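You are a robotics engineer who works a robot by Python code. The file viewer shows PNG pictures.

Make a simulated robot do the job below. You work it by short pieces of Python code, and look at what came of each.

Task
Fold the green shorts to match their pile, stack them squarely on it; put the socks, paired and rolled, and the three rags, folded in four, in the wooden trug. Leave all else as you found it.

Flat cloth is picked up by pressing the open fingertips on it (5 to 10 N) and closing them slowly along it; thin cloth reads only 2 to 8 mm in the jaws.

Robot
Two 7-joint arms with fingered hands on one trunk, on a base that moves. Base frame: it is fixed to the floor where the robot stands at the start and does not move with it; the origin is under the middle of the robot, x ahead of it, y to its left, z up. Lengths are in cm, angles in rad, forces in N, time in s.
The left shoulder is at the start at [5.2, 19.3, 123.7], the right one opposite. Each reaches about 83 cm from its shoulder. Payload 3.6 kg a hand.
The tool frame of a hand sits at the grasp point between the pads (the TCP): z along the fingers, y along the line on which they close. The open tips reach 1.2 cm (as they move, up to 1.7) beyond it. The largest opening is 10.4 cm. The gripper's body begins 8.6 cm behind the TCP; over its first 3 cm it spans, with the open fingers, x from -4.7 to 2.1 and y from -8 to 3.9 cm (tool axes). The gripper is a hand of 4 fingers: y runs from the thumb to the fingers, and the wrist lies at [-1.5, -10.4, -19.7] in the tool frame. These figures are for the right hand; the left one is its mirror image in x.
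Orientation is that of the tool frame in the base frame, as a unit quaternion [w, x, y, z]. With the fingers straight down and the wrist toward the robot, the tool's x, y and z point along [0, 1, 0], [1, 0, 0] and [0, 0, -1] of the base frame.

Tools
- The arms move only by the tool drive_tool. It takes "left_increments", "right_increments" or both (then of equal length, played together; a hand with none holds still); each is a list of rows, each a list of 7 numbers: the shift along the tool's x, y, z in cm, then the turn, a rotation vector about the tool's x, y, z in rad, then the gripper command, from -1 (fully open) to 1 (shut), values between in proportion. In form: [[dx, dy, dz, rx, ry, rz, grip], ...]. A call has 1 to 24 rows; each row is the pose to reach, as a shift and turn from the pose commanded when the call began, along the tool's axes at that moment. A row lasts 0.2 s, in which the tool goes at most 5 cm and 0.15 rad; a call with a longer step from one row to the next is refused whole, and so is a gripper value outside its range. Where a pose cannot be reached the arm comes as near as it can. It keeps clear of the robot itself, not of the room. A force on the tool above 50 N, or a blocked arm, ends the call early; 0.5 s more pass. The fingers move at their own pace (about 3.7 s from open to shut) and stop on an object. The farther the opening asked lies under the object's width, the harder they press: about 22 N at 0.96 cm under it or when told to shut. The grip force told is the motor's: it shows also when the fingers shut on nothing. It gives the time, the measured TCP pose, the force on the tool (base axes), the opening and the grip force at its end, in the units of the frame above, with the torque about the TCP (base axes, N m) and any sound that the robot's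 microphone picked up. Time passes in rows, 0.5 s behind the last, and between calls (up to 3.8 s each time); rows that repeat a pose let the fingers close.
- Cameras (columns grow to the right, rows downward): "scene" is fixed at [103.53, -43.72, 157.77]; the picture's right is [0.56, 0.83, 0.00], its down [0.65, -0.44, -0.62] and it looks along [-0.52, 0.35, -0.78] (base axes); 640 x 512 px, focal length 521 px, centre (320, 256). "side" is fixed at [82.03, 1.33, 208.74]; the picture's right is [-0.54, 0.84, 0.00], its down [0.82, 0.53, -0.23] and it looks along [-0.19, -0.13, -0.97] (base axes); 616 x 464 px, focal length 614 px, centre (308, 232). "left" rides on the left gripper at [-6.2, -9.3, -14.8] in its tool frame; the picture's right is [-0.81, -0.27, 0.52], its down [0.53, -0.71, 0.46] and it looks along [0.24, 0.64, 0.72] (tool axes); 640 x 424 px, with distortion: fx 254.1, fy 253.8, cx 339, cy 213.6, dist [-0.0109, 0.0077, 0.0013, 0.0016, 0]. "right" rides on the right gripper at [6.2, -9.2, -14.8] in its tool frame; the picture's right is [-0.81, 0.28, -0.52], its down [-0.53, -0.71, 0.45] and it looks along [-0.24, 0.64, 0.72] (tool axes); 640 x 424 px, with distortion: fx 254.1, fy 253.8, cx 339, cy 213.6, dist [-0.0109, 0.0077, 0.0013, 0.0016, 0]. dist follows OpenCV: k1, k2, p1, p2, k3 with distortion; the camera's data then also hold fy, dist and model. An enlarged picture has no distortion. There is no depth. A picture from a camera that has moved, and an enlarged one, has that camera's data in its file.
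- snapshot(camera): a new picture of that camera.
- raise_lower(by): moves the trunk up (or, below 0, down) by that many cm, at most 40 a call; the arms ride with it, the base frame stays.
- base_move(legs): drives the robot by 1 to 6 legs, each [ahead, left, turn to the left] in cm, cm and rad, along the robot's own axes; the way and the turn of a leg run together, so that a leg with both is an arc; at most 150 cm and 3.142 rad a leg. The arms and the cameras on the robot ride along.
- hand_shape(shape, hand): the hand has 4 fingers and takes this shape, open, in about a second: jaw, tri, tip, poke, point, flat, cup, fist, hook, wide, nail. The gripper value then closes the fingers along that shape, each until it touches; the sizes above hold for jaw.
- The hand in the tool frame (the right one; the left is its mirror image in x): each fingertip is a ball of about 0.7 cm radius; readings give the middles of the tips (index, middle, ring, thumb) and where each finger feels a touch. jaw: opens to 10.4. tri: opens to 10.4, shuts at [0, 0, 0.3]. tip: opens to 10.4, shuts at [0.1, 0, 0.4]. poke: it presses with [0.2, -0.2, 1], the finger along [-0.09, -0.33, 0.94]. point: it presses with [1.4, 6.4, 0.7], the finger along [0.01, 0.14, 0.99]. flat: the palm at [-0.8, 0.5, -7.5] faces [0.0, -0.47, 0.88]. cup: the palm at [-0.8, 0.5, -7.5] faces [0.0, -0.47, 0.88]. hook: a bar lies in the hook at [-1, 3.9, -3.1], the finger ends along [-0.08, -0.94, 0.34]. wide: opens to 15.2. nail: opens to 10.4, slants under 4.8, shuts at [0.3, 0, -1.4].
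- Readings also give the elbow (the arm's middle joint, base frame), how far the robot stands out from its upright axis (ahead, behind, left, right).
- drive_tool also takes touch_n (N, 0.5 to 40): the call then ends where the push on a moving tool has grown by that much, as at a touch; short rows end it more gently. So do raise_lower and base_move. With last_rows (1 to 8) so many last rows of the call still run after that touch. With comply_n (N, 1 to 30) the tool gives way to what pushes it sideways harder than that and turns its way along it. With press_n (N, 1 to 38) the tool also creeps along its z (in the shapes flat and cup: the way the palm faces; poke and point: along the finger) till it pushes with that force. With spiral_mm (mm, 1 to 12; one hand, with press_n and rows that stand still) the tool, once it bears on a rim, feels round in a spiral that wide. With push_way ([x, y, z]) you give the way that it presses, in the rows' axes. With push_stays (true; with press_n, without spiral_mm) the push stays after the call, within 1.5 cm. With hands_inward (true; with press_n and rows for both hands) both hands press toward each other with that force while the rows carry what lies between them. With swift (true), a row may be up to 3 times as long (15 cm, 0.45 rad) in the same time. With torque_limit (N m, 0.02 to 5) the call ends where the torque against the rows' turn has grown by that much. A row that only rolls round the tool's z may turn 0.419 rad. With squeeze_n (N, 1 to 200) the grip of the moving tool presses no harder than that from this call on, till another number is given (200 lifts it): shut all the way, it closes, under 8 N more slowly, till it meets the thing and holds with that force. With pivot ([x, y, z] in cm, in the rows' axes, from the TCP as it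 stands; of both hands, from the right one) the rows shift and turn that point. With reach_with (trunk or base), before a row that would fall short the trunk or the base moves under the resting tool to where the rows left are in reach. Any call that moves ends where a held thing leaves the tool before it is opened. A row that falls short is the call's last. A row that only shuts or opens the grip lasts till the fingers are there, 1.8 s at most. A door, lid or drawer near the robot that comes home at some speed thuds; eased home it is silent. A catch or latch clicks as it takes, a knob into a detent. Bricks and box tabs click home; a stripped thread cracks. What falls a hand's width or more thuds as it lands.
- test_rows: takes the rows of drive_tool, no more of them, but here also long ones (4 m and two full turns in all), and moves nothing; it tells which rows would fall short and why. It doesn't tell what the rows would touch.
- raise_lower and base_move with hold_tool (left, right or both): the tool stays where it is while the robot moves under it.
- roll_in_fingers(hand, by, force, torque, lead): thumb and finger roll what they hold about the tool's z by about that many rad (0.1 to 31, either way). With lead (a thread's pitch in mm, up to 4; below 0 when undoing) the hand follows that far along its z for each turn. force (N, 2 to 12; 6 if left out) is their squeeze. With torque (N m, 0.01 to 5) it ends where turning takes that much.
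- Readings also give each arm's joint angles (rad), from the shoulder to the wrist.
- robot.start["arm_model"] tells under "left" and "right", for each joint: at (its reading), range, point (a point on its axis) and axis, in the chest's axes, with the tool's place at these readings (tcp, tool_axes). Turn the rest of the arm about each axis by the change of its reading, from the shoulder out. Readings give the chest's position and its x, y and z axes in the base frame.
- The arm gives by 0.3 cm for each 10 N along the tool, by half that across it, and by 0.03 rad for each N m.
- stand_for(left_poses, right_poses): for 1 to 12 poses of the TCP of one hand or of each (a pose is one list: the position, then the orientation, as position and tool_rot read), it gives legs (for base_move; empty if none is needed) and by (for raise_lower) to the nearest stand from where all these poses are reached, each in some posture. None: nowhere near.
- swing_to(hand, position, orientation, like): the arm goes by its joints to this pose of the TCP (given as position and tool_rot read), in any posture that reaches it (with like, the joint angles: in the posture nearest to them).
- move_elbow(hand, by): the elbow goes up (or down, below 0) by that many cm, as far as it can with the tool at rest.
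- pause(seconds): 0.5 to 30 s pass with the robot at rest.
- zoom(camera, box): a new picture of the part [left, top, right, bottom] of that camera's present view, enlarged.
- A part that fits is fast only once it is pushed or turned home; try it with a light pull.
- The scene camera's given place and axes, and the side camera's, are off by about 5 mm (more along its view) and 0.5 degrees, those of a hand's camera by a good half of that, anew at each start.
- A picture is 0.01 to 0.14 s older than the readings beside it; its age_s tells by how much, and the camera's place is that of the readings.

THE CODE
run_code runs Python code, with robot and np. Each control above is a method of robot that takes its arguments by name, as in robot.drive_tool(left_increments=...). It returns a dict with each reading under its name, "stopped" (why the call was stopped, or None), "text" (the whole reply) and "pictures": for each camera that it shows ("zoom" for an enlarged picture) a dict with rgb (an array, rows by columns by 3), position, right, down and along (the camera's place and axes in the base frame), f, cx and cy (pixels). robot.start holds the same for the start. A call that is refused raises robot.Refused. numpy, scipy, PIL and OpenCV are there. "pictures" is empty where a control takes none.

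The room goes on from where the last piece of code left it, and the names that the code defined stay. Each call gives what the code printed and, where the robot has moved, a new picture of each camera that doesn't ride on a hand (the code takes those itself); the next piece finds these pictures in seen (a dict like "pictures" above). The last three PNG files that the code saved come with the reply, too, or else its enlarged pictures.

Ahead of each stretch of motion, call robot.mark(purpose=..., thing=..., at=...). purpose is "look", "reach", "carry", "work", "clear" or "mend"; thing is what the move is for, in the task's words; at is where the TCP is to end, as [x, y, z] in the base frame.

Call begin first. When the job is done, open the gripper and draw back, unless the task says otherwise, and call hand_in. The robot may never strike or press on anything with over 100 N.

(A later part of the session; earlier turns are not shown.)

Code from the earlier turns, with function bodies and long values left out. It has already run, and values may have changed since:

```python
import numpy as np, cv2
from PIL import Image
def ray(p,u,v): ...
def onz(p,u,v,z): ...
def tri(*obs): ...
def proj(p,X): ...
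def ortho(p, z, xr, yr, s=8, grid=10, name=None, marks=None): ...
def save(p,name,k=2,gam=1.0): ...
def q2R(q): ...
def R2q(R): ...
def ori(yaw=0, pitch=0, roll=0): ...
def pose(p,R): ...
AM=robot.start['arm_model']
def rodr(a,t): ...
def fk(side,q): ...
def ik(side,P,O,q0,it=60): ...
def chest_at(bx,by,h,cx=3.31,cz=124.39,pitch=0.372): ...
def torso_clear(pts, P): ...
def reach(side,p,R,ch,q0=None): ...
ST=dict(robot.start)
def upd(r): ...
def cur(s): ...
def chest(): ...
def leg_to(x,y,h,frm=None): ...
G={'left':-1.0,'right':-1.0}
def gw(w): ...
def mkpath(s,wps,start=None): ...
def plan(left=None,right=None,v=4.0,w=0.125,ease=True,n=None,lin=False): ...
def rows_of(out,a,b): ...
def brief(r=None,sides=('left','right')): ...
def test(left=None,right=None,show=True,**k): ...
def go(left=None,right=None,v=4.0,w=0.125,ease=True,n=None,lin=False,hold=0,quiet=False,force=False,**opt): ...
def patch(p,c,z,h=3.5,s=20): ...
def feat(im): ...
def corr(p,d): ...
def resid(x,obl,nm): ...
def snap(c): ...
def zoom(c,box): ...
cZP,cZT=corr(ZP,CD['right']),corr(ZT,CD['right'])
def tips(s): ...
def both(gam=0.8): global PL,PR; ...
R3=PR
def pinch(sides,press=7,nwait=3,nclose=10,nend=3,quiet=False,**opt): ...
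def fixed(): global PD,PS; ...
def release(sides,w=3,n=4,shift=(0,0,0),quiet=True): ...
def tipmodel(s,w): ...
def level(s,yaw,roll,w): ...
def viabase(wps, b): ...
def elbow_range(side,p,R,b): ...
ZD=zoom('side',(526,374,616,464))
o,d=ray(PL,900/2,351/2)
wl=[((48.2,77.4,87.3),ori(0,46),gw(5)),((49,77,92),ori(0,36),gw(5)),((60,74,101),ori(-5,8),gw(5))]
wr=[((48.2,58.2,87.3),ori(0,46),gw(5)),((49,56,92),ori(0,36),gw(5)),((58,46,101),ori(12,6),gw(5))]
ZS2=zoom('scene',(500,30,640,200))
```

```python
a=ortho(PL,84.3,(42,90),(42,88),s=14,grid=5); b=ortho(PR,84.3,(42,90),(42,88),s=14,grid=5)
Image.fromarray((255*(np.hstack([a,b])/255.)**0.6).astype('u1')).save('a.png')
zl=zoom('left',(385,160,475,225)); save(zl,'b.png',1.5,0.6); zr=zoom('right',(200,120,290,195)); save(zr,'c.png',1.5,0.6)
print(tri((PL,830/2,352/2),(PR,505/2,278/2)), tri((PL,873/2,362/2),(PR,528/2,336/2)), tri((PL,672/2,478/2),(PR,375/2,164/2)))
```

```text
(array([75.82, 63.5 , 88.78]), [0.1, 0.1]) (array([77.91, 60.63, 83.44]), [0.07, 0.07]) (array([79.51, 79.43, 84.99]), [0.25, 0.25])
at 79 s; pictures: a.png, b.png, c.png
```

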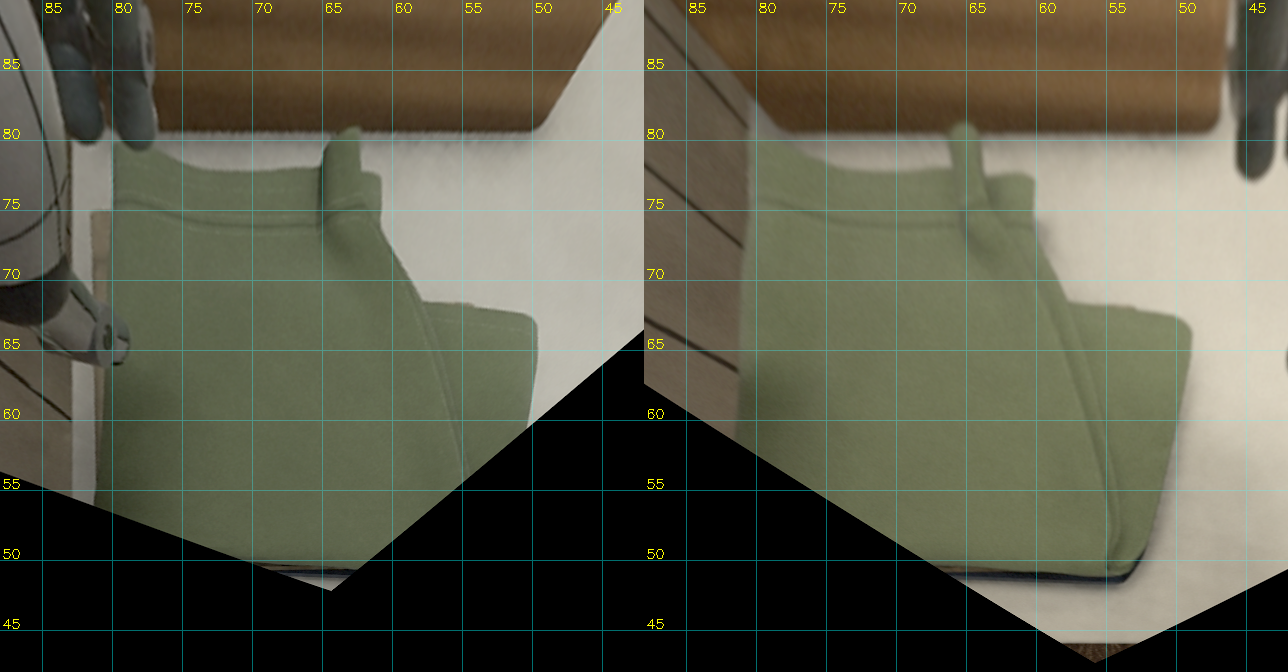

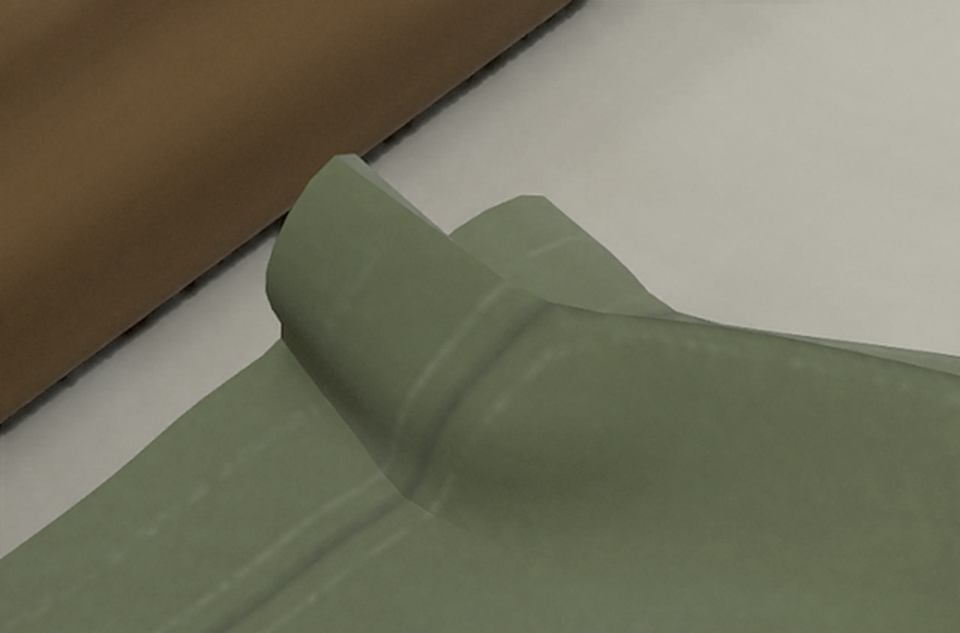

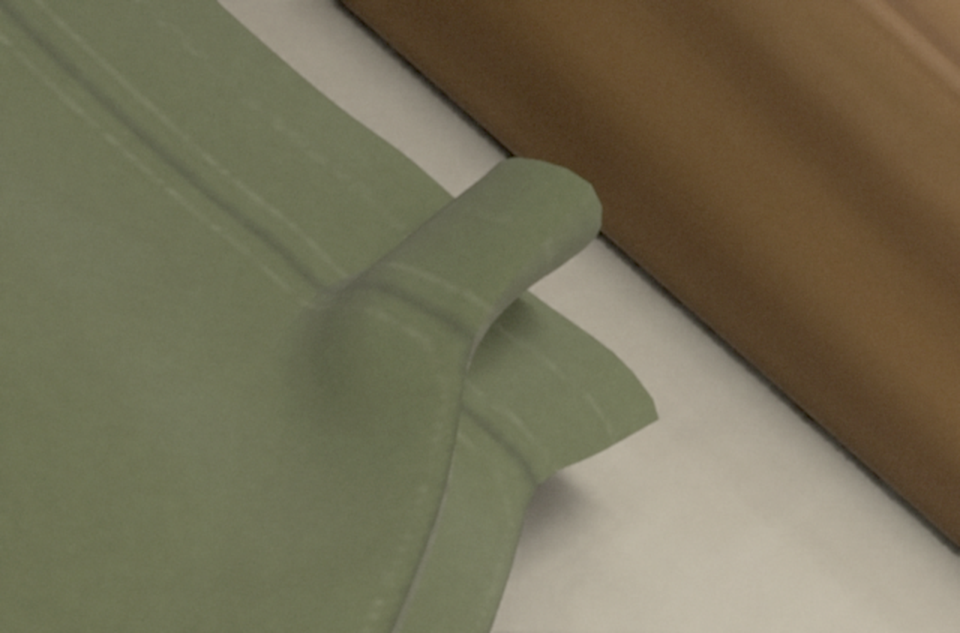

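```python
Rk=ori(-88,5,24)
wl=[((69,72,95),ori(-50,5,14),gw(3)),((75.2,68.2,86.3),Rk,gw(1.6))]
print([elbow_range('left',w[0],w[1],ST['robot x, y, heading']) for w in wl])
test(wl+[((75.2,63.5,84.5),Rk)])
robot.mark(purpose="reach",thing="green shorts",at=[75.2,68.2,84.8])
r=go(wl,v=3.5)
r=go([((75.2,68.2,84.2),Rk)],n=5,ease=False,touch_n=2.0)
print(tips('left'))
zr=zoom('right',(170,90,320,220)); save(zr,'c.png',1.5,0.6)
```

```text
[(np.float64(45.6), np.float64(89.9)), (np.float64(57.1), np.float64(81.2))]
N 15 | left hand would fall short: row 13, 14, 15 (row 13: joint 1, 2 at its end (1 is at the shoulder); short by 1.1 cm and 0.052 rad; another posture of the arm reaches the last pose; with reach_with the robot looks for a place from which the rows are in reach)
N 14 | left hand would fall short: row 14 (row 14: joint 1, 2 at its end (1 is at the shoulder); short by 0.9 cm and 0.035 rad; another posture of the arm reaches the last pose; with reach_with the robot looks for a place from which the rows are in reach)
Traceback (most recent call last):
  File "code44", line 7, in <module>
    r=go(wl,v=3.5)
  File "code11", line 22, in go
    if not force and not test(left,right,show=False,v=v,w=w,ease=ease,n=n,lin=lin): raise RuntimeError('path falls short; not run')
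                                                                                    ^^^^^^^^^^^^^^^^^^^^^^^^^^^^^^^^^^^^^^^^^^^^^^^
RuntimeError: path falls short; not run
at 79 s; pictures: scene, side
```

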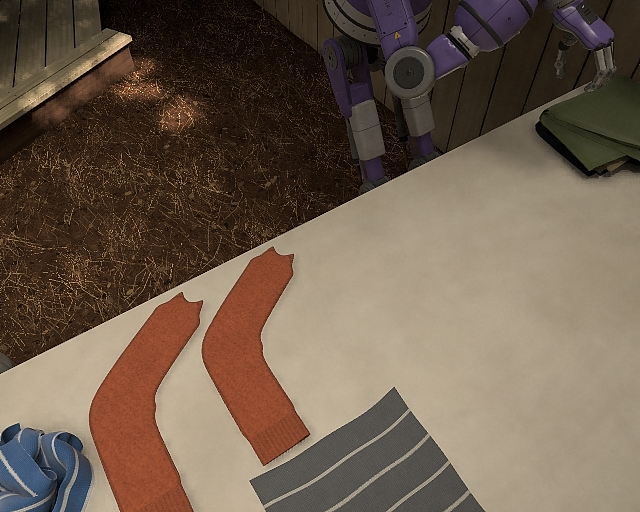

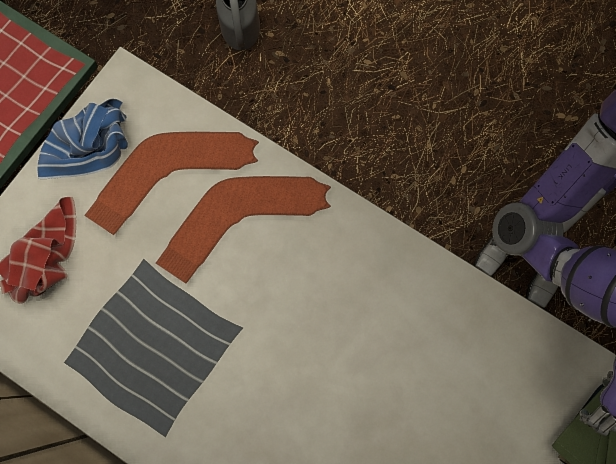

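```python
print(ST['left_joint angles'],ST['right_joint angles'])
def postures(side,p,R,ch=None):
    cp,C=ch or chest(); P=C.T@(np.array(p)-cp); O=C.T@R.as_matrix(); out=[]
    rng=np.random.default_rng(0); lo,hi=np.array(AM[side]['range']).T
    for k in range(40):
        q0=np.array([1.2,0.6,-0.8,1.8,0.6,-1.3,0.8])+rng.normal(0,0.5,7)
        q,e,pts=ik(side,P,O,q0)
        if e<0.1: out.append((round(float((pts[3]@C.T+cp)[2]),1),q.round(2).tolist(),(pts[3]@C.T+cp).round(0).tolist(),round(float(np.minimum(q-lo,hi-q).min()),2)))
    out.sort(); return out
for o in postures('left',(75.2,68.2,86.3),Rk)[::3]: print(o)
```

```text
[-0.246, 1.887, 0.305, 2.168, 0.817, -0.634, 1.157] [1.054, 0.164, -0.82, 2.142, 0.171, -1.873, 0.745]
(105.4, [1.16, 0.43, -0.23, 0.84, 1.25, -1.34, -1.88], [40.0, 75.0, 105.0], 0.67)
(105.9, [1.17, 0.47, -0.33, 0.85, 1.35, -1.29, -1.86], [40.0, 76.0, 106.0], 0.72)
(106.6, [1.19, 0.51, -0.45, 0.85, 1.45, -1.24, -1.85], [39.0, 77.0, 107.0], 0.77)
(107.3, [1.22, 0.55, -0.57, 0.84, 1.55, -1.19, -1.85], [39.0, 78.0, 107.0], 0.81)
(107.8, [1.23, 0.57, -0.64, 0.85, 1.61, -1.16, -1.85], [39.0, 78.0, 108.0], 0.81)
(108.3, [1.25, 0.59, -0.71, 0.85, 1.68, -1.13, -1.85], [40.0, 78.0, 108.0], 0.81)
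(108.5, [1.26, 0.6, -0.74, 0.84, 1.7, -1.12, -1.85], [40.0, 79.0, 108.0], 0.81)
(109.1, [1.29, 0.62, -0.83, 0.85, 1.78, -1.09, -1.86], [40.0, 79.0, 109.0], 0.81)
(110.9, [1.38, 0.67, -1.08, 0.84, 1.99, -1.0, -1.89], [40.0, 80.0, 111.0], 0.81)
(112.4, [1.46, 0.7, -1.29, 0.85, 2.16, -0.94, -1.93], [40.0, 81.0, 112.0], 0.7)
(112.7, [1.47, 0.7, -1.33, 0.84, 2.2, -0.93, -1.95], [41.0, 81.0, 113.0], 0.66)
(118.0, [1.78, 0.67, -2.09, 0.85, -0.19, 0.79, 0.91], [43.0, 80.0, 118.0], 0.47)
(120.6, [1.92, 0.57, -2.52, 0.85, 0.31, 0.8, 0.68], [44.0, 78.0, 121.0], 0.05)
at 79 s; pictures: none, as the robot has not moved
```

```python
def swing_preview(side,p,R,like):
    cp,C=chest(); q1,e,_=ik(side,C.T@(np.array(p)-cp),C.T@R.as_matrix(),like); q0=np.array(ST[side+'_joint angles'])
    for t in np.linspace(0,1,9):
        P,O,pts,_=fk(side,q0+(q1-q0)*t); print(round(t,2),'tcp',(C@P+cp).round(0),'elb',(C@pts[3]+cp).round(0),'wrist',(C@pts[5]+cp).round(0))
    return q1
q1=swing_preview('left',(75,68.5,92),Rk,[1.22,0.55,-0.57,0.84,1.55,-1.19,-1.85]); print(q1)
```

```text
0.0 tcp [ 60.  74. 101.] elb [ 26.  92. 131.] wrist [ 47.  77. 119.]
0.12 tcp [ 61.  84. 102.] elb [ 22.  93. 127.] wrist [ 48.  83. 120.]
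0.25 tcp [ 61.  91. 100.] elb [ 20.  94. 123.] wrist [ 48.  88. 119.]
0.38 tcp [60. 94. 97.] elb [ 20.  93. 119.] wrist [ 49.  92. 117.]
0.5 tcp [60. 94. 94.] elb [ 21.  92. 114.] wrist [ 50.  93. 113.]
0.62 tcp [63. 91. 90.] elb [ 25.  90. 110.] wrist [ 53.  93. 110.]
0.75 tcp [66. 85. 89.] elb [ 29.  87. 108.] wrist [ 58.  90. 108.]
0.88 tcp [71. 77. 89.] elb [ 34.  84. 108.] wrist [ 63.  86. 108.]
1.0 tcp [75. 68. 92.] elb [ 39.  80. 109.] wrist [ 68.  80. 110.]
[ 1.24517729  0.62532887 -0.5654788   1.01084261  1.54960528 -1.25556575
 -1.69471041]
at 79 s; pictures: none, as the robot has not moved
```

```python
robot.mark(purpose="reach",thing="green shorts",at=[75.2,68.2,84.8])
r=upd(robot.move_elbow(hand='left',by=-22)); brief(r,('left',)); print(ST['left_joint angles'])
if test(wl+[((75.2,63.5,84.5),Rk)]):
    r=go(wl,v=3.5)
    r=go([((75.2,68.2,84.2),Rk)],n=5,ease=False,touch_n=2.0)
    print(tips('left'))
    zr=zoom('right',(170,90,320,220)); save(zr,'c.png',1.5,0.6)
```

```text
>> left hand out of reach, approached as far as the arm can: row 1
>> stops so far: 1
left [ 60.04  73.98 100.93] z [ 0.14 -0.01 -0.99] y [ 0.99 -0.09  0.14] F [0.0, 0.2, 0.7] w 4.97 ff 0.1 elb [24.0, 93.1, 124.1]
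t 80.5 base [12.47, 43.17, 0.007] chest [15.73, 43.15, 124.43] pitch 0.371 [-46.4, 7.2]
[-0.956, 1.7, 1.145, 2.168, 0.888, -0.822, 0.909]
N 15 | left hand would fall short: row 11, 12, 13, 14, 15 (row 11: joint 1, 5 at its end (1 is at the shoulder); short by 1.2 cm and 0.052 rad; another posture of the arm reaches the last pose; with reach_with the robot looks for a place from which the rows are in reach)
at 80 s; pictures: scene, side
```

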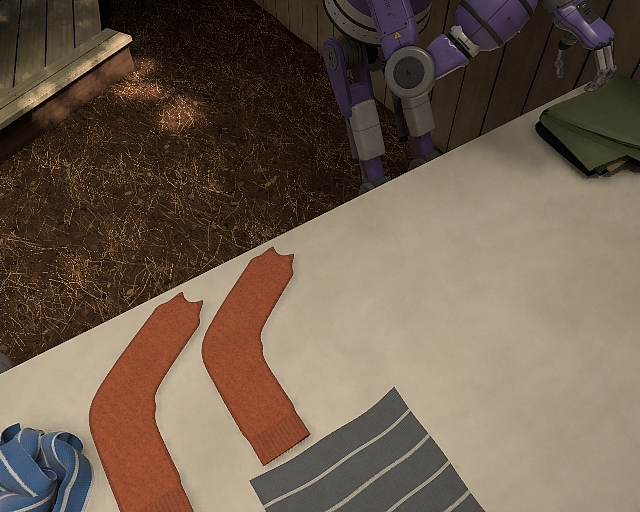

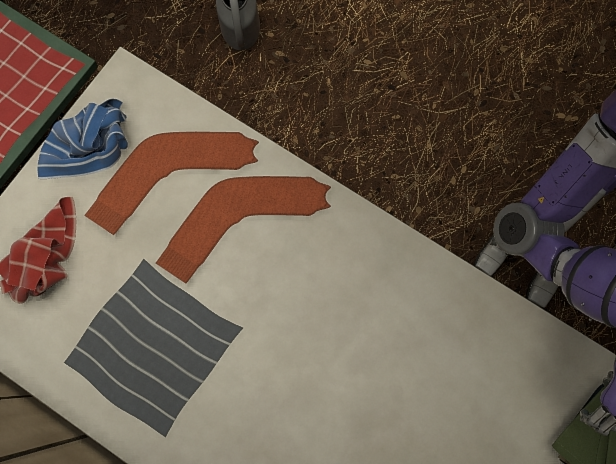

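```python
for p,R in (((68,68,98),ori(-30,5,10)),((66,64,99),ori(-20,5,5))):
    ps=postures('left',p,R)
    for like in ([1.3,1.0,-1.1,1.8,0.9,-1.2,0.6],[1.5,1.1,-1.4,1.8,0.9,-1.1,0.7]):
        q1=swing_preview('left',p,R,like); print(q1.round(2))
```

```text
0.0 tcp [ 60.  74. 101.] elb [ 24.  93. 124.] wrist [ 47.  77. 119.]
0.12 tcp [ 60.  79. 101.] elb [ 21.  94. 124.] wrist [ 47.  80. 119.]
0.25 tcp [ 59.  83. 100.] elb [ 19.  94. 123.] wrist [ 46.  83. 119.]
0.38 tcp [58. 84. 99.] elb [ 19.  94. 120.] wrist [ 46.  84. 118.]
0.5 tcp [59. 84. 97.] elb [ 19.  93. 118.] wrist [ 47.  84. 116.]
0.62 tcp [61. 81. 96.] elb [ 21.  92. 115.] wrist [ 48.  83. 115.]
0.75 tcp [63. 77. 96.] elb [ 24.  91. 114.] wrist [ 51.  80. 114.]
0.88 tcp [66. 72. 96.] elb [ 28.  90. 114.] wrist [ 54.  76. 115.]
1.0 tcp [68. 68. 98.] elb [ 33.  89. 115.] wrist [ 57.  72. 117.]
[ 1.37  1.06 -1.06  1.84  1.   -0.95  0.21]
0.0 tcp [ 60.  74. 101.] elb [ 24.  93. 124.] wrist [ 47.  77. 119.]
0.12 tcp [ 60.  79. 101.] elb [ 22.  93. 124.] wrist [ 47.  80. 119.]
0.25 tcp [ 59.  82. 100.] elb [ 20.  94. 123.] wrist [ 46.  82. 118.]
0.38 tcp [59. 83. 99.] elb [ 19.  94. 120.] wrist [ 46.  84. 117.]
0.5 tcp [59. 82. 97.] elb [ 20.  93. 118.] wrist [ 47.  84. 115.]
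0.62 tcp [61. 79. 96.] elb [ 22.  92. 116.] wrist [ 49.  82. 114.]
0.75 tcp [63. 75. 96.] elb [ 25.  92. 115.] wrist [ 51.  79. 114.]
0.88 tcp [66. 71. 96.] elb [ 29.  90. 116.] wrist [ 54.  76. 115.]
1.0 tcp [68. 68. 98.] elb [ 33.  89. 119.] wrist [ 57.  72. 117.]
[ 1.59  1.11 -1.35  1.84  1.03 -0.84  0.29]
0.0 tcp [ 60.  74. 101.] elb [ 24.  93. 124.] wrist [ 47.  77. 119.]
0.12 tcp [ 59.  79. 101.] elb [ 21.  94. 124.] wrist [ 46.  80. 119.]
0.25 tcp [ 58.  83. 100.] elb [ 19.  94. 122.] wrist [ 45.  82. 119.]
0.38 tcp [58. 83. 99.] elb [ 18.  94. 120.] wrist [ 45.  83. 118.]
0.5 tcp [58. 82. 97.] elb [ 19.  93. 117.] wrist [ 46.  82. 116.]
0.62 tcp [60. 79. 96.] elb [ 21.  92. 114.] wrist [ 48.  80. 115.]
0.75 tcp [62. 74. 96.] elb [ 25.  91. 113.] wrist [ 50.  77. 115.]
0.88 tcp [64. 69. 97.] elb [ 29.  89. 113.] wrist [ 52.  73. 116.]
1.0 tcp [66. 64. 99.] elb [ 34.  88. 115.] wrist [ 54.  68. 118.]
[ 1.36  1.02 -1.04  1.98  0.86 -1.11  0.56]
0.0 tcp [ 60.  74. 101.] elb [ 24.  93. 124.] wrist [ 47.  77. 119.]
0.12 tcp [ 59.  79. 101.] elb [ 21.  94. 124.] wrist [ 46.  80. 119.]
0.25 tcp [ 58.  82. 100.] elb [ 19.  94. 122.] wrist [ 46.  82. 118.]
0.38 tcp [58. 82. 99.] elb [ 19.  94. 120.] wrist [ 45.  83. 117.]
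0.5 tcp [59. 80. 97.] elb [ 20.  93. 117.] wrist [ 46.  82. 116.]
0.62 tcp [60. 76. 96.] elb [ 22.  92. 115.] wrist [ 48.  79. 115.]
0.75 tcp [62. 72. 96.] elb [ 26.  91. 114.] wrist [ 51.  76. 115.]
0.88 tcp [64. 67. 97.] elb [ 30.  90. 115.] wrist [ 53.  72. 116.]
1.0 tcp [66. 64. 99.] elb [ 34.  88. 118.] wrist [ 55.  68. 118.]
[ 1.59  1.06 -1.33  1.98  0.89 -1.01  0.66]
at 80 s; pictures: none, as the robot has not moved
```

```python
def ony(p,u,v,y):
    o,d=ray(p,u,v); return o+d*(y-o[1])/d[1]
for y in (100,102,103,104,106):
    print(y,'PR',[ony(PR,u/2,v/2,y)[0].round(1) for u,v in((100,95),(276,85),(390,80))],'R2',[ony(cZP,u/2,v/2,y)[0].round(1) for u,v in((860,25),(1135,80))],'R3',[ony(R3,u/2,v/2,y)[0].round(1) for u,v in((305,100),(415,110),(535,100),(705,40),(845,70),(990,110))])
print([onz(R3,u/2,v/2,0).round(1) for u,v in((38,108),(140,165),(229,220),(310,268),(385,312))])
```

```text
100 PR [np.float64(73.9), np.float64(88.5), np.float64(103.1)] R2 [np.float64(74.1), np.float64(88.6)] R3 [np.float64(2.0), np.float64(16.8), np.float64(30.9), np.float64(45.3), np.float64(59.2), np.float64(73.7)]
102 PR [np.float64(75.0), np.float64(90.2), np.float64(105.3)] R2 [np.float64(74.7), np.float64(89.5)] R3 [np.float64(0.5), np.float64(15.8), np.float64(30.3), np.float64(45.2), np.float64(59.5), np.float64(74.4)]
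103 PR [np.float64(75.5), np.float64(91.0), np.float64(106.5)] R2 [np.float64(74.9), np.float64(90.0)] R3 [np.float64(-0.2), np.float64(15.3), np.float64(30.1), np.float64(45.1), np.float64(59.6), np.float64(74.8)]
104 PR [np.float64(76.1), np.float64(91.9), np.float64(107.6)] R2 [np.float64(75.2), np.float64(90.5)] R3 [np.float64(-0.9), np.float64(14.8), np.float64(29.8), np.float64(45.1), np.float64(59.8), np.float64(75.1)]
106 PR [np.float64(77.2), np.float64(93.6), np.float64(109.9)] R2 [np.float64(75.8), np.float64(91.5)] R3 [np.float64(-2.4), np.float64(13.8), np.float64(29.2), np.float64(44.9), np.float64(60.1), np.float64(75.9)]
[array([-48.8, 105.4,   0. ]), array([-33.3, 105.7,   0. ]), array([-17.1, 105. ,   0. ]), array([ -1.2, 104.8,   0. ]), array([ 14.7, 104.7,   0. ])]
at 80 s; pictures: none, as the robot has not moved
```

```python
robot.mark(purpose="reach",thing="green shorts",at=[75.2,68.2,84.8])
r=upd(robot.swing_to(hand='left',position=[68,68,98],orientation=R2q(ori(-30,5,10)),like=[1.37,1.06,-1.06,1.84,1.0,-0.95,0.21])); brief(r,('left',)); print(ST['left_joint angles'])
wl=[((73,68.5,91),ori(-68,5,19),gw(2.5)),((75.2,68.2,86.3),Rk,gw(1.6))]
if test(wl+[((75.2,63.5,84.5),Rk)]):
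    r=go(wl,v=3.5,quiet=True)
    r=go([((75.2,68.2,84.2),Rk)],n=5,ease=False,touch_n=2.0)
    print(tips('left'))
    zr=zoom('right',(170,90,320,220)); save(zr,'c.png',1.5,0.6)
```

```text
>> stops so far: 1
left [68.05 68.01 97.97] z [ 0.16  0.11 -0.98] y [ 0.86 -0.5   0.09] F [0.5, 0.6, 0.8] w 4.97 ff 0.0 elb [34.2, 88.8, 125.0]
t 85.0 base [12.47, 43.17, 0.007] chest [15.66, 43.14, 124.6] pitch 0.368 [-46.4, 7.2]
[-1.072, 2.061, 1.171, 1.834, 1.075, -0.63, 0.456]
N 11 | left hand would fall short: row 7, 8, 9, 10, 11 (row 7: joint 1, 5 at its end (1 is at the shoulder); short by 0.6 cm and 0.035 rad; another posture of the arm reaches the last pose; with reach_with the robot looks for a place from which the rows are in reach)
at 85 s; pictures: scene, side
```

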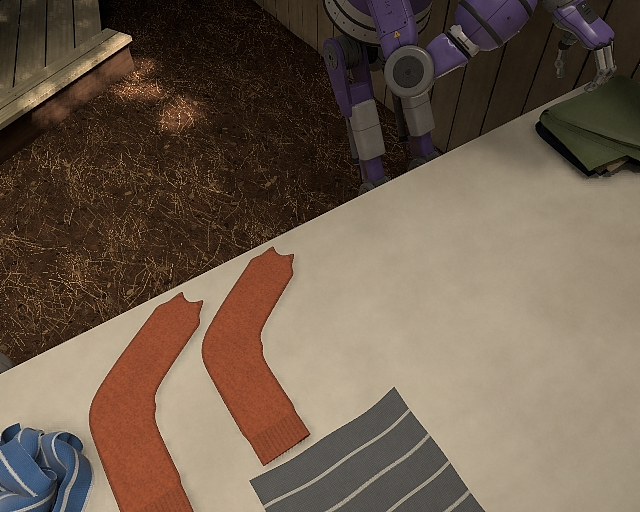

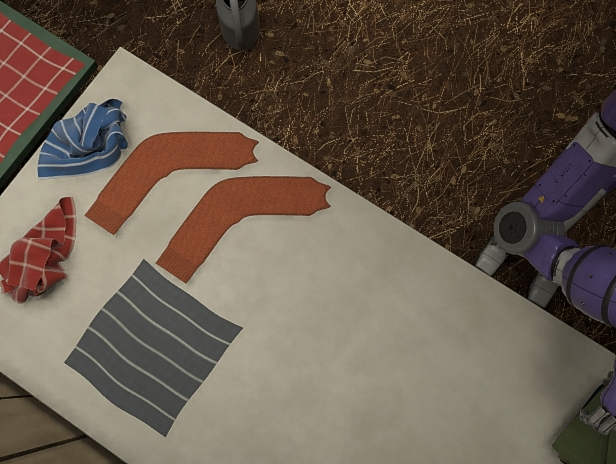

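```python
print(r['text'])
robot.mark(purpose="reach",thing="green shorts",at=[75.2,68.2,84.8])
r=upd(robot.base_move(legs=[leg_to(18,32,0.0)])); brief(r)
Rk=ori(-85,5,18)
for o in postures('left',(74.5,68,93),Rk)[::4]: print(o)
q1=swing_preview('left',(74.5,68,93),Rk,[1.2,0.8,-0.6,1.1,1.5,-1.2,-1.2]); print(q1)
```

```text
time_s: 85.0
left_position: [68.05, 68.01, 97.97]
left_tool_rot: [-0.006, 0.861, 0.5, 0.096]
left_wrist_force: [0.5, 0.6, 0.8]
left_wrist_torque: [-0.06, 0.13, -0.09]
left_grip_width: 4.97
left_finger_force: 0.0
left_shape: jaw
left_fingertips: [[-0.59, 3.2, 0.42], [1.12, 3.16, 0.36], [2.67, 3.26, -0.01], [-0.05, -3.27, 0.31]]
left_joint angles: [-1.072, 2.061, 1.171, 1.834, 1.075, -0.63, 0.456]
left_elbow: [34.2, 88.8, 125.0]
right_position: [58.09, 45.99, 101.04]
right_tool_rot: [0.033, 0.628, 0.776, 0.042]
right_wrist_force: [0.3, -0.1, 0.2]
right_wrist_torque: [0.0, 0.05, 0.01]
right_grip_width: 4.91
right_finger_force: 0.0
right_shape: jaw
right_fingertips: [[0.55, 3.2, 0.48], [-1.15, 3.2, 0.39], [-2.78, 3.24, 0.0], [0.0, -3.32, 0.35]]
right_joint angles: [1.042, 0.162, -0.817, 2.14, 0.162, -1.868, 0.738]
right_elbow: [38.7, 21.1, 100.8]
trunk travel left (down, up): [-46.4, 7.2]
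robot x, y, heading: [12.47, 43.17, 0.007]
stands out: [62.0, 26.0, 53.0, 30.0]
chest position: [15.66, 43.14, 124.6]
chest axes: [[0.9332, 0.0074, -0.3593], [-0.0079, 1.0, 0.0], [0.3593, 0.0029, 0.9332]]
stops so far: 1
>> stops so far: 1
left [73.72 56.05 97.98] z [ 0.16  0.1  -0.98] y [ 0.86 -0.51  0.09] F [0.0, 0.6, 0.1] w 4.97 ff 0.0 elb [40.1, 77.2, 125.0]
right [ 63.6   34.11 101.03] z [ 0.1   0.02 -0.99] y [0.97 0.2  0.11] F [0.1, 0.0, 0.1] w 4.91 ff 0.2 elb [44.0, 9.5, 100.79]
t 87.0 base [17.71, 31.49, 0.003] chest [21.15, 31.6, 124.6] pitch 0.368 [-46.6, 7.0]
(107.3, [1.1, 0.64, -0.04, 0.99, 1.28, -1.64, -1.77], [42.0, 69.0, 107.0], 0.37)
(108.4, [1.12, 0.72, -0.2, 0.99, 1.44, -1.55, -1.75], [41.0, 71.0, 108.0], 0.45)
(109.5, [1.14, 0.78, -0.34, 0.99, 1.56, -1.49, -1.75], [41.0, 72.0, 109.0], 0.52)
(110.1, [1.16, 0.82, -0.42, 0.99, 1.63, -1.45, -1.75], [41.0, 73.0, 110.0], 0.56)
(110.9, [1.18, 0.85, -0.52, 0.99, 1.7, -1.41, -1.75], [41.0, 73.0, 111.0], 0.6)
(111.7, [1.21, 0.88, -0.62, 1.0, 1.78, -1.36, -1.76], [40.0, 74.0, 112.0], 0.64)
(112.8, [1.26, 0.92, -0.75, 1.0, 1.87, -1.31, -1.77], [40.0, 75.0, 113.0], 0.69)
(115.8, [1.44, 0.99, -1.13, 1.0, 2.12, -1.19, -1.83], [40.0, 76.0, 116.0], 0.74)
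(117.4, [1.55, 1.01, -1.35, 0.99, 2.26, -1.14, -1.87], [41.0, 76.0, 117.0], 0.6)
(124.8, [2.09, 0.91, -2.44, 0.99, -0.08, 0.98, 0.91], [44.0, 74.0, 125.0], 0.13)
0.0 tcp [74. 56. 98.] elb [ 40.  77. 125.] wrist [ 62.  61. 117.]
0.12 tcp [ 74.  72. 102.] elb [ 35.  79. 127.] wrist [ 62.  70. 121.]
0.25 tcp [ 70.  84. 105.] elb [ 30.  81. 127.] wrist [ 59.  79. 123.]
0.38 tcp [ 64.  92. 104.] elb [ 27.  82. 125.] wrist [ 55.  86. 123.]
0.5 tcp [60. 94. 99.] elb [ 25.  82. 121.] wrist [ 53.  90. 120.]
0.62 tcp [60. 92. 94.] elb [ 26.  81. 116.] wrist [ 53.  92. 115.]
0.75 tcp [63. 86. 90.] elb [ 29.  79. 112.] wrist [ 56.  90. 111.]
0.88 tcp [68. 77. 90.] elb [ 34.  77. 110.] wrist [ 62.  86. 109.]
1.0 tcp [74. 68. 93.] elb [ 41.  73. 111.] wrist [ 69.  80. 111.]
[ 1.186865    0.8553496  -0.53034969  0.99593051  1.71073964 -1.40037945
 -1.75080124]
at 87 s; pictures: scene, side
```

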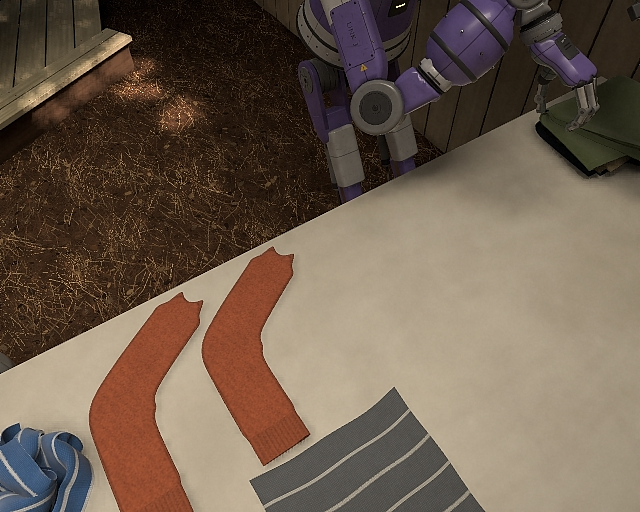

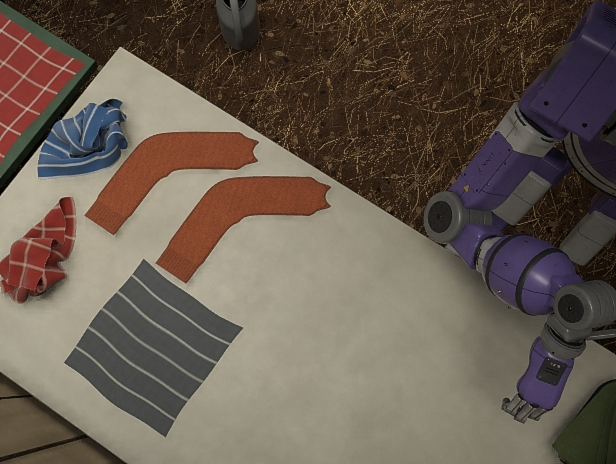

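```python
def swing_dev(side,p,R,like):
    cp,C=chest(); q1,e,_=ik(side,C.T@(np.array(p)-cp),C.T@R.as_matrix(),like); q0=np.array(ST[side+'_joint angles'])
    Ps=np.array([C@fk(side,q0+(q1-q0)*t)[0]+cp for t in np.linspace(0,1,13)])
    a,b=Ps[0],Ps[-1]; t=np.clip((Ps-a)@(b-a)/((b-a)@(b-a)),0,1); dev=np.linalg.norm(Ps-(a+t[:,None]*(b-a)),axis=1).max()
    return round(float(dev),1),round(float(min(a[2],b[2])-Ps[:,2].min()),1),round(float(e),2),q1.round(2).tolist()
for p in ((62,72,98),(66,72,98),(70,74,98),(62,66,98),(58,68,98)):
    for yaw in (0,-30):
        print(p,yaw,[swing_dev('left',p,ori(yaw,5,5),l) for l in ([1.0,1.0,-0.7,1.9,0.9,-1.3,0.3],[1.4,1.2,-1.2,1.9,0.9,-1.1,0.5])])
```

```text
(62, 72, 98) 0 [(5.3, 0.0, 0.03, [0.54, 1.72, -0.52, 2.11, 0.86, -0.66, 0.89]), (8.3, 0.0, 0.01, [1.26, 1.65, -1.17, 2.11, 0.89, -0.75, 0.78])]
(62, 72, 98) -30 [(4.8, 0.0, 0.03, [0.61, 1.71, -0.59, 1.9, 1.82, -0.48, -0.45]), (8.0, 0.0, 0.05, [1.29, 1.65, -1.2, 1.9, 1.72, -0.58, -0.41])]
(66, 72, 98) 0 [(6.6, 0.0, 0.01, [0.67, 1.46, -0.46, 1.98, 0.93, -0.87, 0.63]), (8.7, 0.0, 0.0, [1.3, 1.51, -1.14, 1.98, 0.93, -0.81, 0.69])]
(66, 72, 98) -30 [(6.9, 0.0, 0.01, [0.71, 1.47, -0.49, 1.76, 1.64, -0.73, -0.4]), (9.1, 0.0, 0.03, [1.34, 1.52, -1.17, 1.76, 1.69, -0.66, -0.41])]
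(70, 74, 98) 0 [(10.1, 0.0, 0.01, [0.82, 1.29, -0.48, 1.78, 0.97, -0.96, 0.41]), (10.5, 0.0, 0.01, [1.34, 1.4, -1.13, 1.78, 1.02, -0.82, 0.53])]
(70, 74, 98) -30 [(11.5, 0.0, 0.01, [0.9, 1.28, -0.51, 1.55, 1.58, -0.91, -0.52]), (11.4, 0.3, 0.04, [1.39, 1.39, -1.15, 1.55, 1.75, -0.75, -0.54])]
(62, 66, 98) 0 [(7.8, 0.0, 0.01, [0.61, 1.51, -0.47, 2.24, 0.75, -0.97, 0.92]), (10.3, 0.0, 0.01, [1.27, 1.54, -1.16, 2.24, 0.75, -0.94, 0.96])]
(62, 66, 98) -30 [(7.0, 0.0, 0.03, [0.6, 1.62, -0.51, 2.06, 1.4, -0.57, -0.02]), (10.2, 0.0, 0.01, [1.3, 1.6, -1.18, 2.06, 1.4, -0.61, -0.03])]
(58, 68, 98) 0 [(5.1, 0.0, 0.05, [0.54, 1.82, -0.61, 2.32, 0.64, -0.7, 1.19]), (9.4, 0.0, 0.04, [1.24, 1.71, -1.2, 2.32, 0.73, -0.81, 0.99])]
(58, 68, 98) -30 [(3.4, 0.0, 0.04, [0.54, 1.89, -0.66, 2.13, 1.6, -0.27, -0.12]), (9.0, 0.0, 0.01, [1.23, 1.75, -1.2, 2.13, 1.51, -0.49, -0.14])]
at 87 s; pictures: none, as the robot has not moved
```

```python
d=swing_dev('left',(66,70,98),ori(-20,5,5),[1.1,1.3,-0.9,1.98,1.3,-0.8,0.1]); print(d)
r=upd(robot.swing_to(hand='left',position=[66,70,98],orientation=R2q(ori(-20,5,5)),like=d[3])); brief(r,('left',)); print(ST['left_joint angles'])
wl=[((72.5,69,91),ori(-62,5,14),gw(2.5)),((75.2,68.2,86.3),Rk,gw(1.6))]
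test(wl+[((75.2,63.5,84.5),Rk)])
```

```text
(8.5, 0.0, 0.0, [1.05, 1.51, -0.87, 1.9, 1.31, -0.68, 0.09])
>> stops so far: 1
left [66.06 69.97 98.02] z [ 0.11  0.05 -0.99] y [ 0.94 -0.34  0.09] F [-0.3, 0.6, 0.5] w 4.97 ff 0.0 elb [27.1, 81.9, 121.5]
t 91.0 base [17.72, 31.47, 0.003] chest [21.14, 31.63, 124.6] pitch 0.367 [-46.6, 7.0]
[0.965, 1.499, -0.78, 1.899, 1.311, -0.691, 0.087]
N 12 | every row is in reach
at 91 s; pictures: scene, side
```

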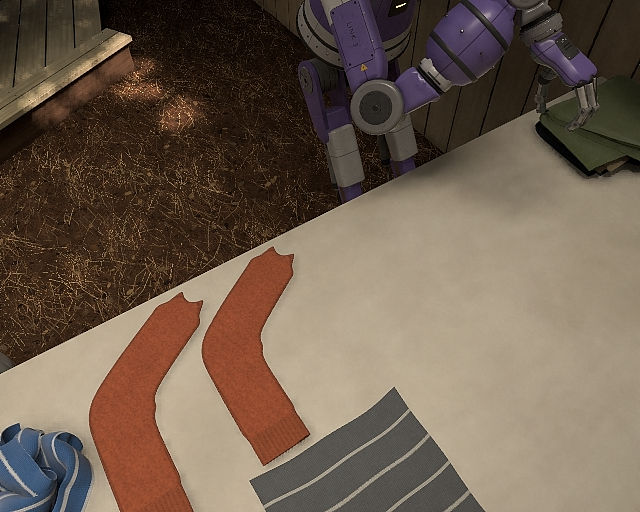

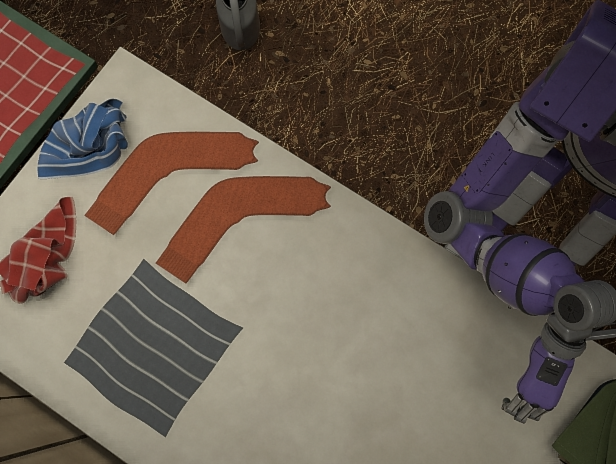

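```python
r=go(wl,v=3.5,quiet=True)
r=go([((75.2,68.2,84.2),Rk)],n=5,ease=False,touch_n=2.0)
print(tips('left'))
both(0.6)
zr=zoom('right',(130,50,300,180)); save(zr,'b.png',2,0.6)
```

```text
STOPPED: stopped in row 5 (left hand): the force on the tool changed by as much as was asked; the commanded pose now lies on the row's line, as far along as the tool got
>> left joints allow a turn about the tool's z of: [0.175, -1.047]
>> stops so far: 1
>> stopped in row 5 (left hand): the force on the tool changed by as much as was asked; the commanded pose now lies on the row's line, as far along as the tool got
left [75.2  68.24 85.12] z [ 0.32 -0.06 -0.95] y [ 0.09 -0.99  0.09] F [-0.1, 0.7, 1.8] w 1.75 ff 0.0 elb [42.9, 71.0, 110.4]
t 95.2 base [17.72, 31.47, 0.003] chest [21.12, 31.62, 124.63] pitch 0.367 [-46.6, 7.0]
[[74.9  66.62 84.85]
 [76.53 66.91 85.21]
 [77.93 66.95 86.09]
 [75.21 69.79 84.76]]
at 95 s; pictures: scene, side, a.png, b.png
```

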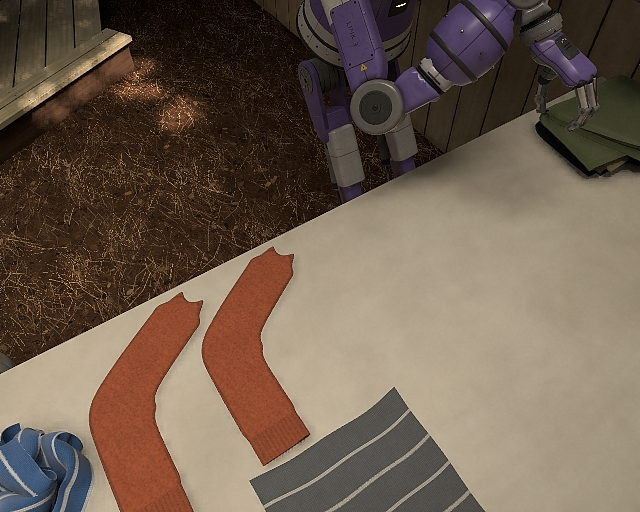

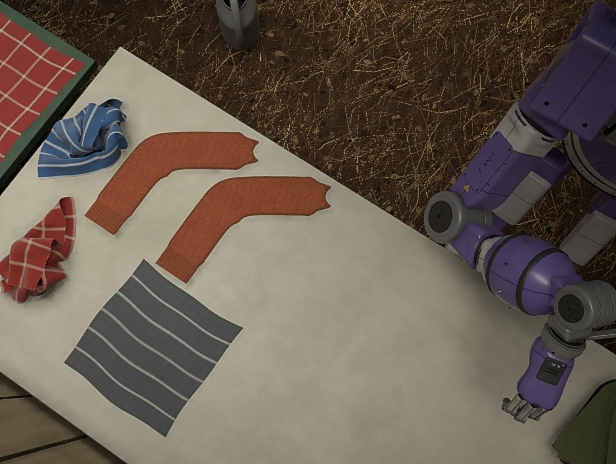

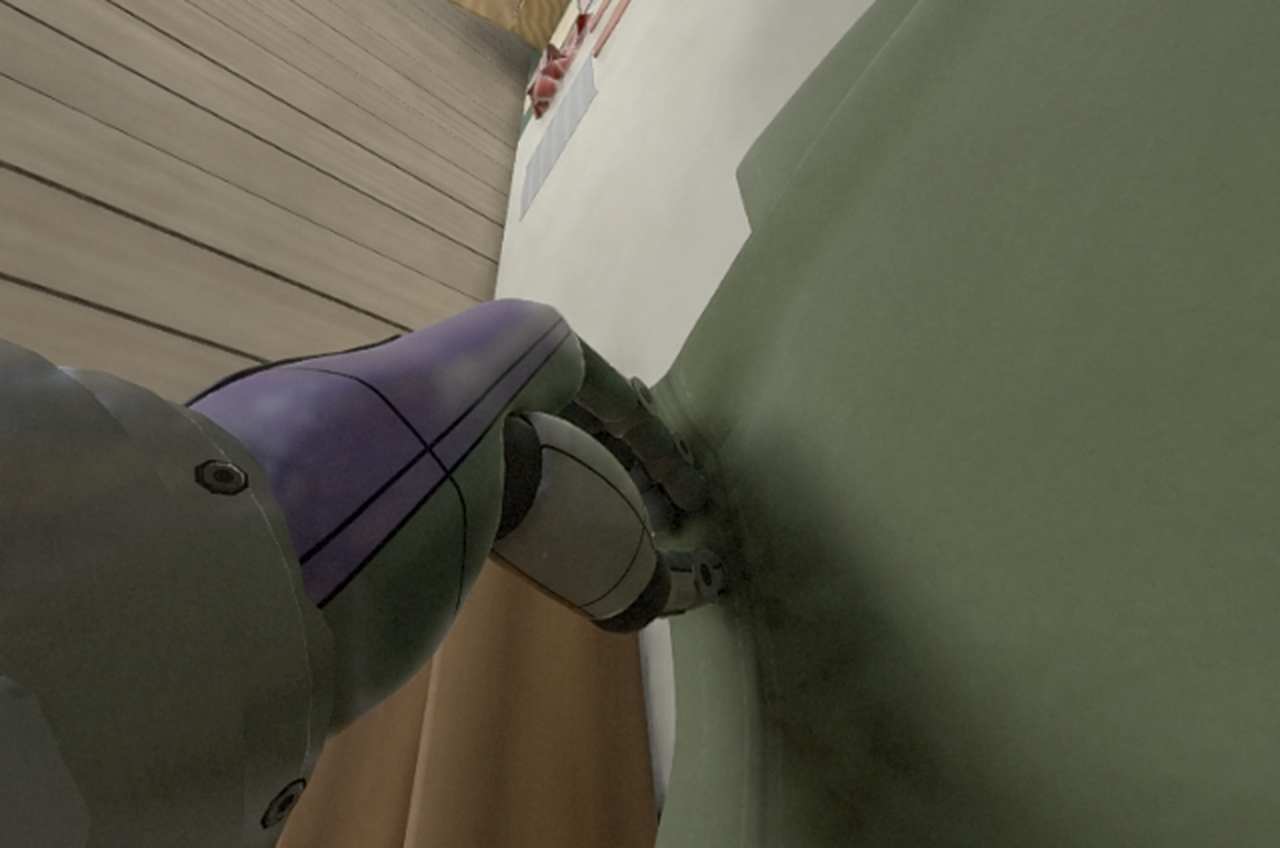

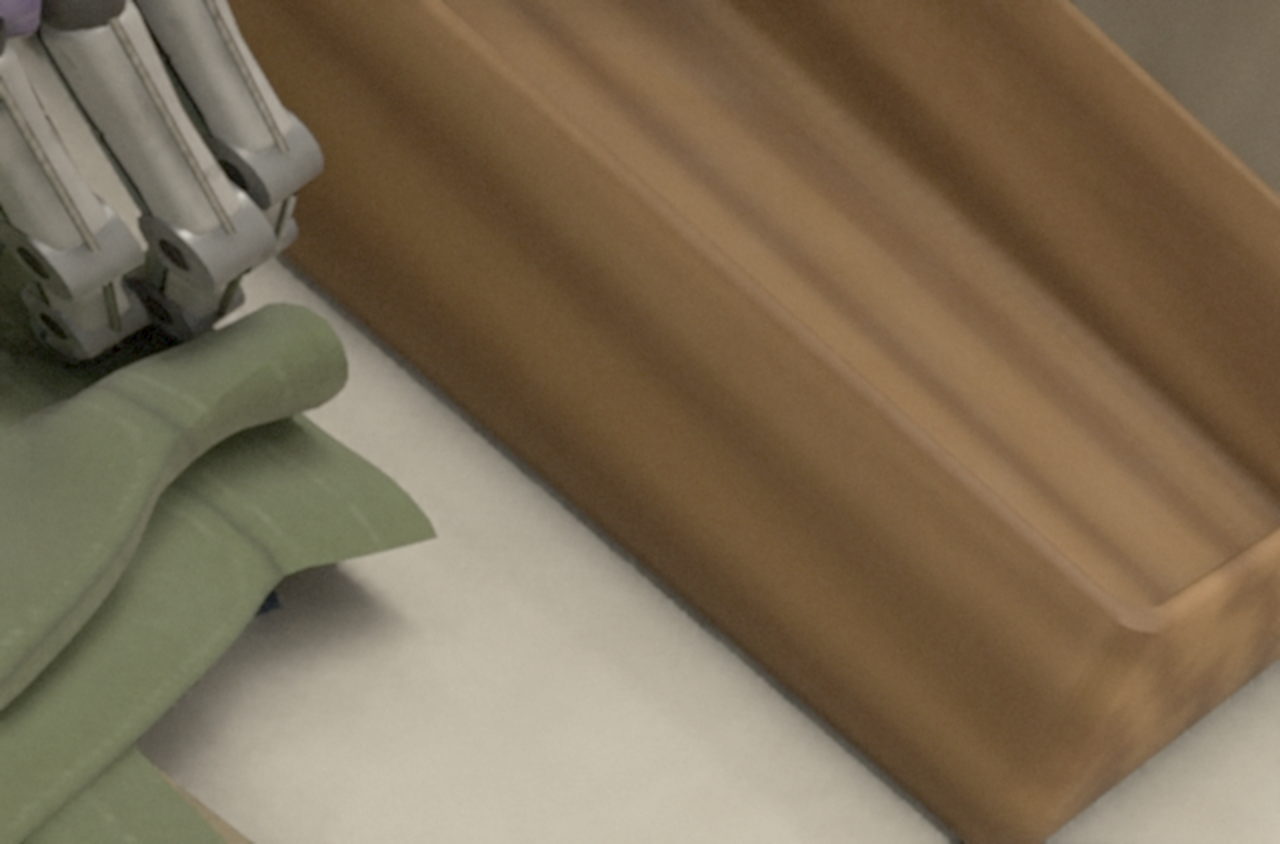

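```python
robot.mark(purpose="work",thing="green shorts",at=[75.5,64.8,85.2])
n=16; rows=[[0,3.4*(i+1)/n,min(0.3,0.15*(i+1))+0.08*(i+1)/n,0,0,0,gw(1.75+6.8*(i+1)/n)] for i in range(n)]
r=upd(robot.drive_tool(left_increments=rows)); G['left']=rows[-1][-1]; brief(r,('left',)); print(tips('left'))
both(0.6)
zr=zoom('right',(130,50,300,180)); save(zr,'b.png',2,0.6)
```

```text
>> left joints allow a turn about the tool's z of: [0.524, -0.873]
>> stops so far: 1
left [75.69 64.8  85.18] z [ 0.32 -0.05 -0.95] y [ 0.09 -0.99  0.08] F [0.4, -1.0, 4.1] w 8.69 ff 0.1 elb [42.2, 71.1, 109.6]
t 98.7 base [17.72, 31.47, 0.003] chest [21.11, 31.6, 124.64] pitch 0.367 [-46.6, 7.0]
[[75.69 59.78 85.07]
 [77.27 60.05 85.59]
 [78.77 60.19 86.5 ]
 [75.34 70.18 84.44]]
at 99 s; pictures: scene, side, a.png, b.png
```

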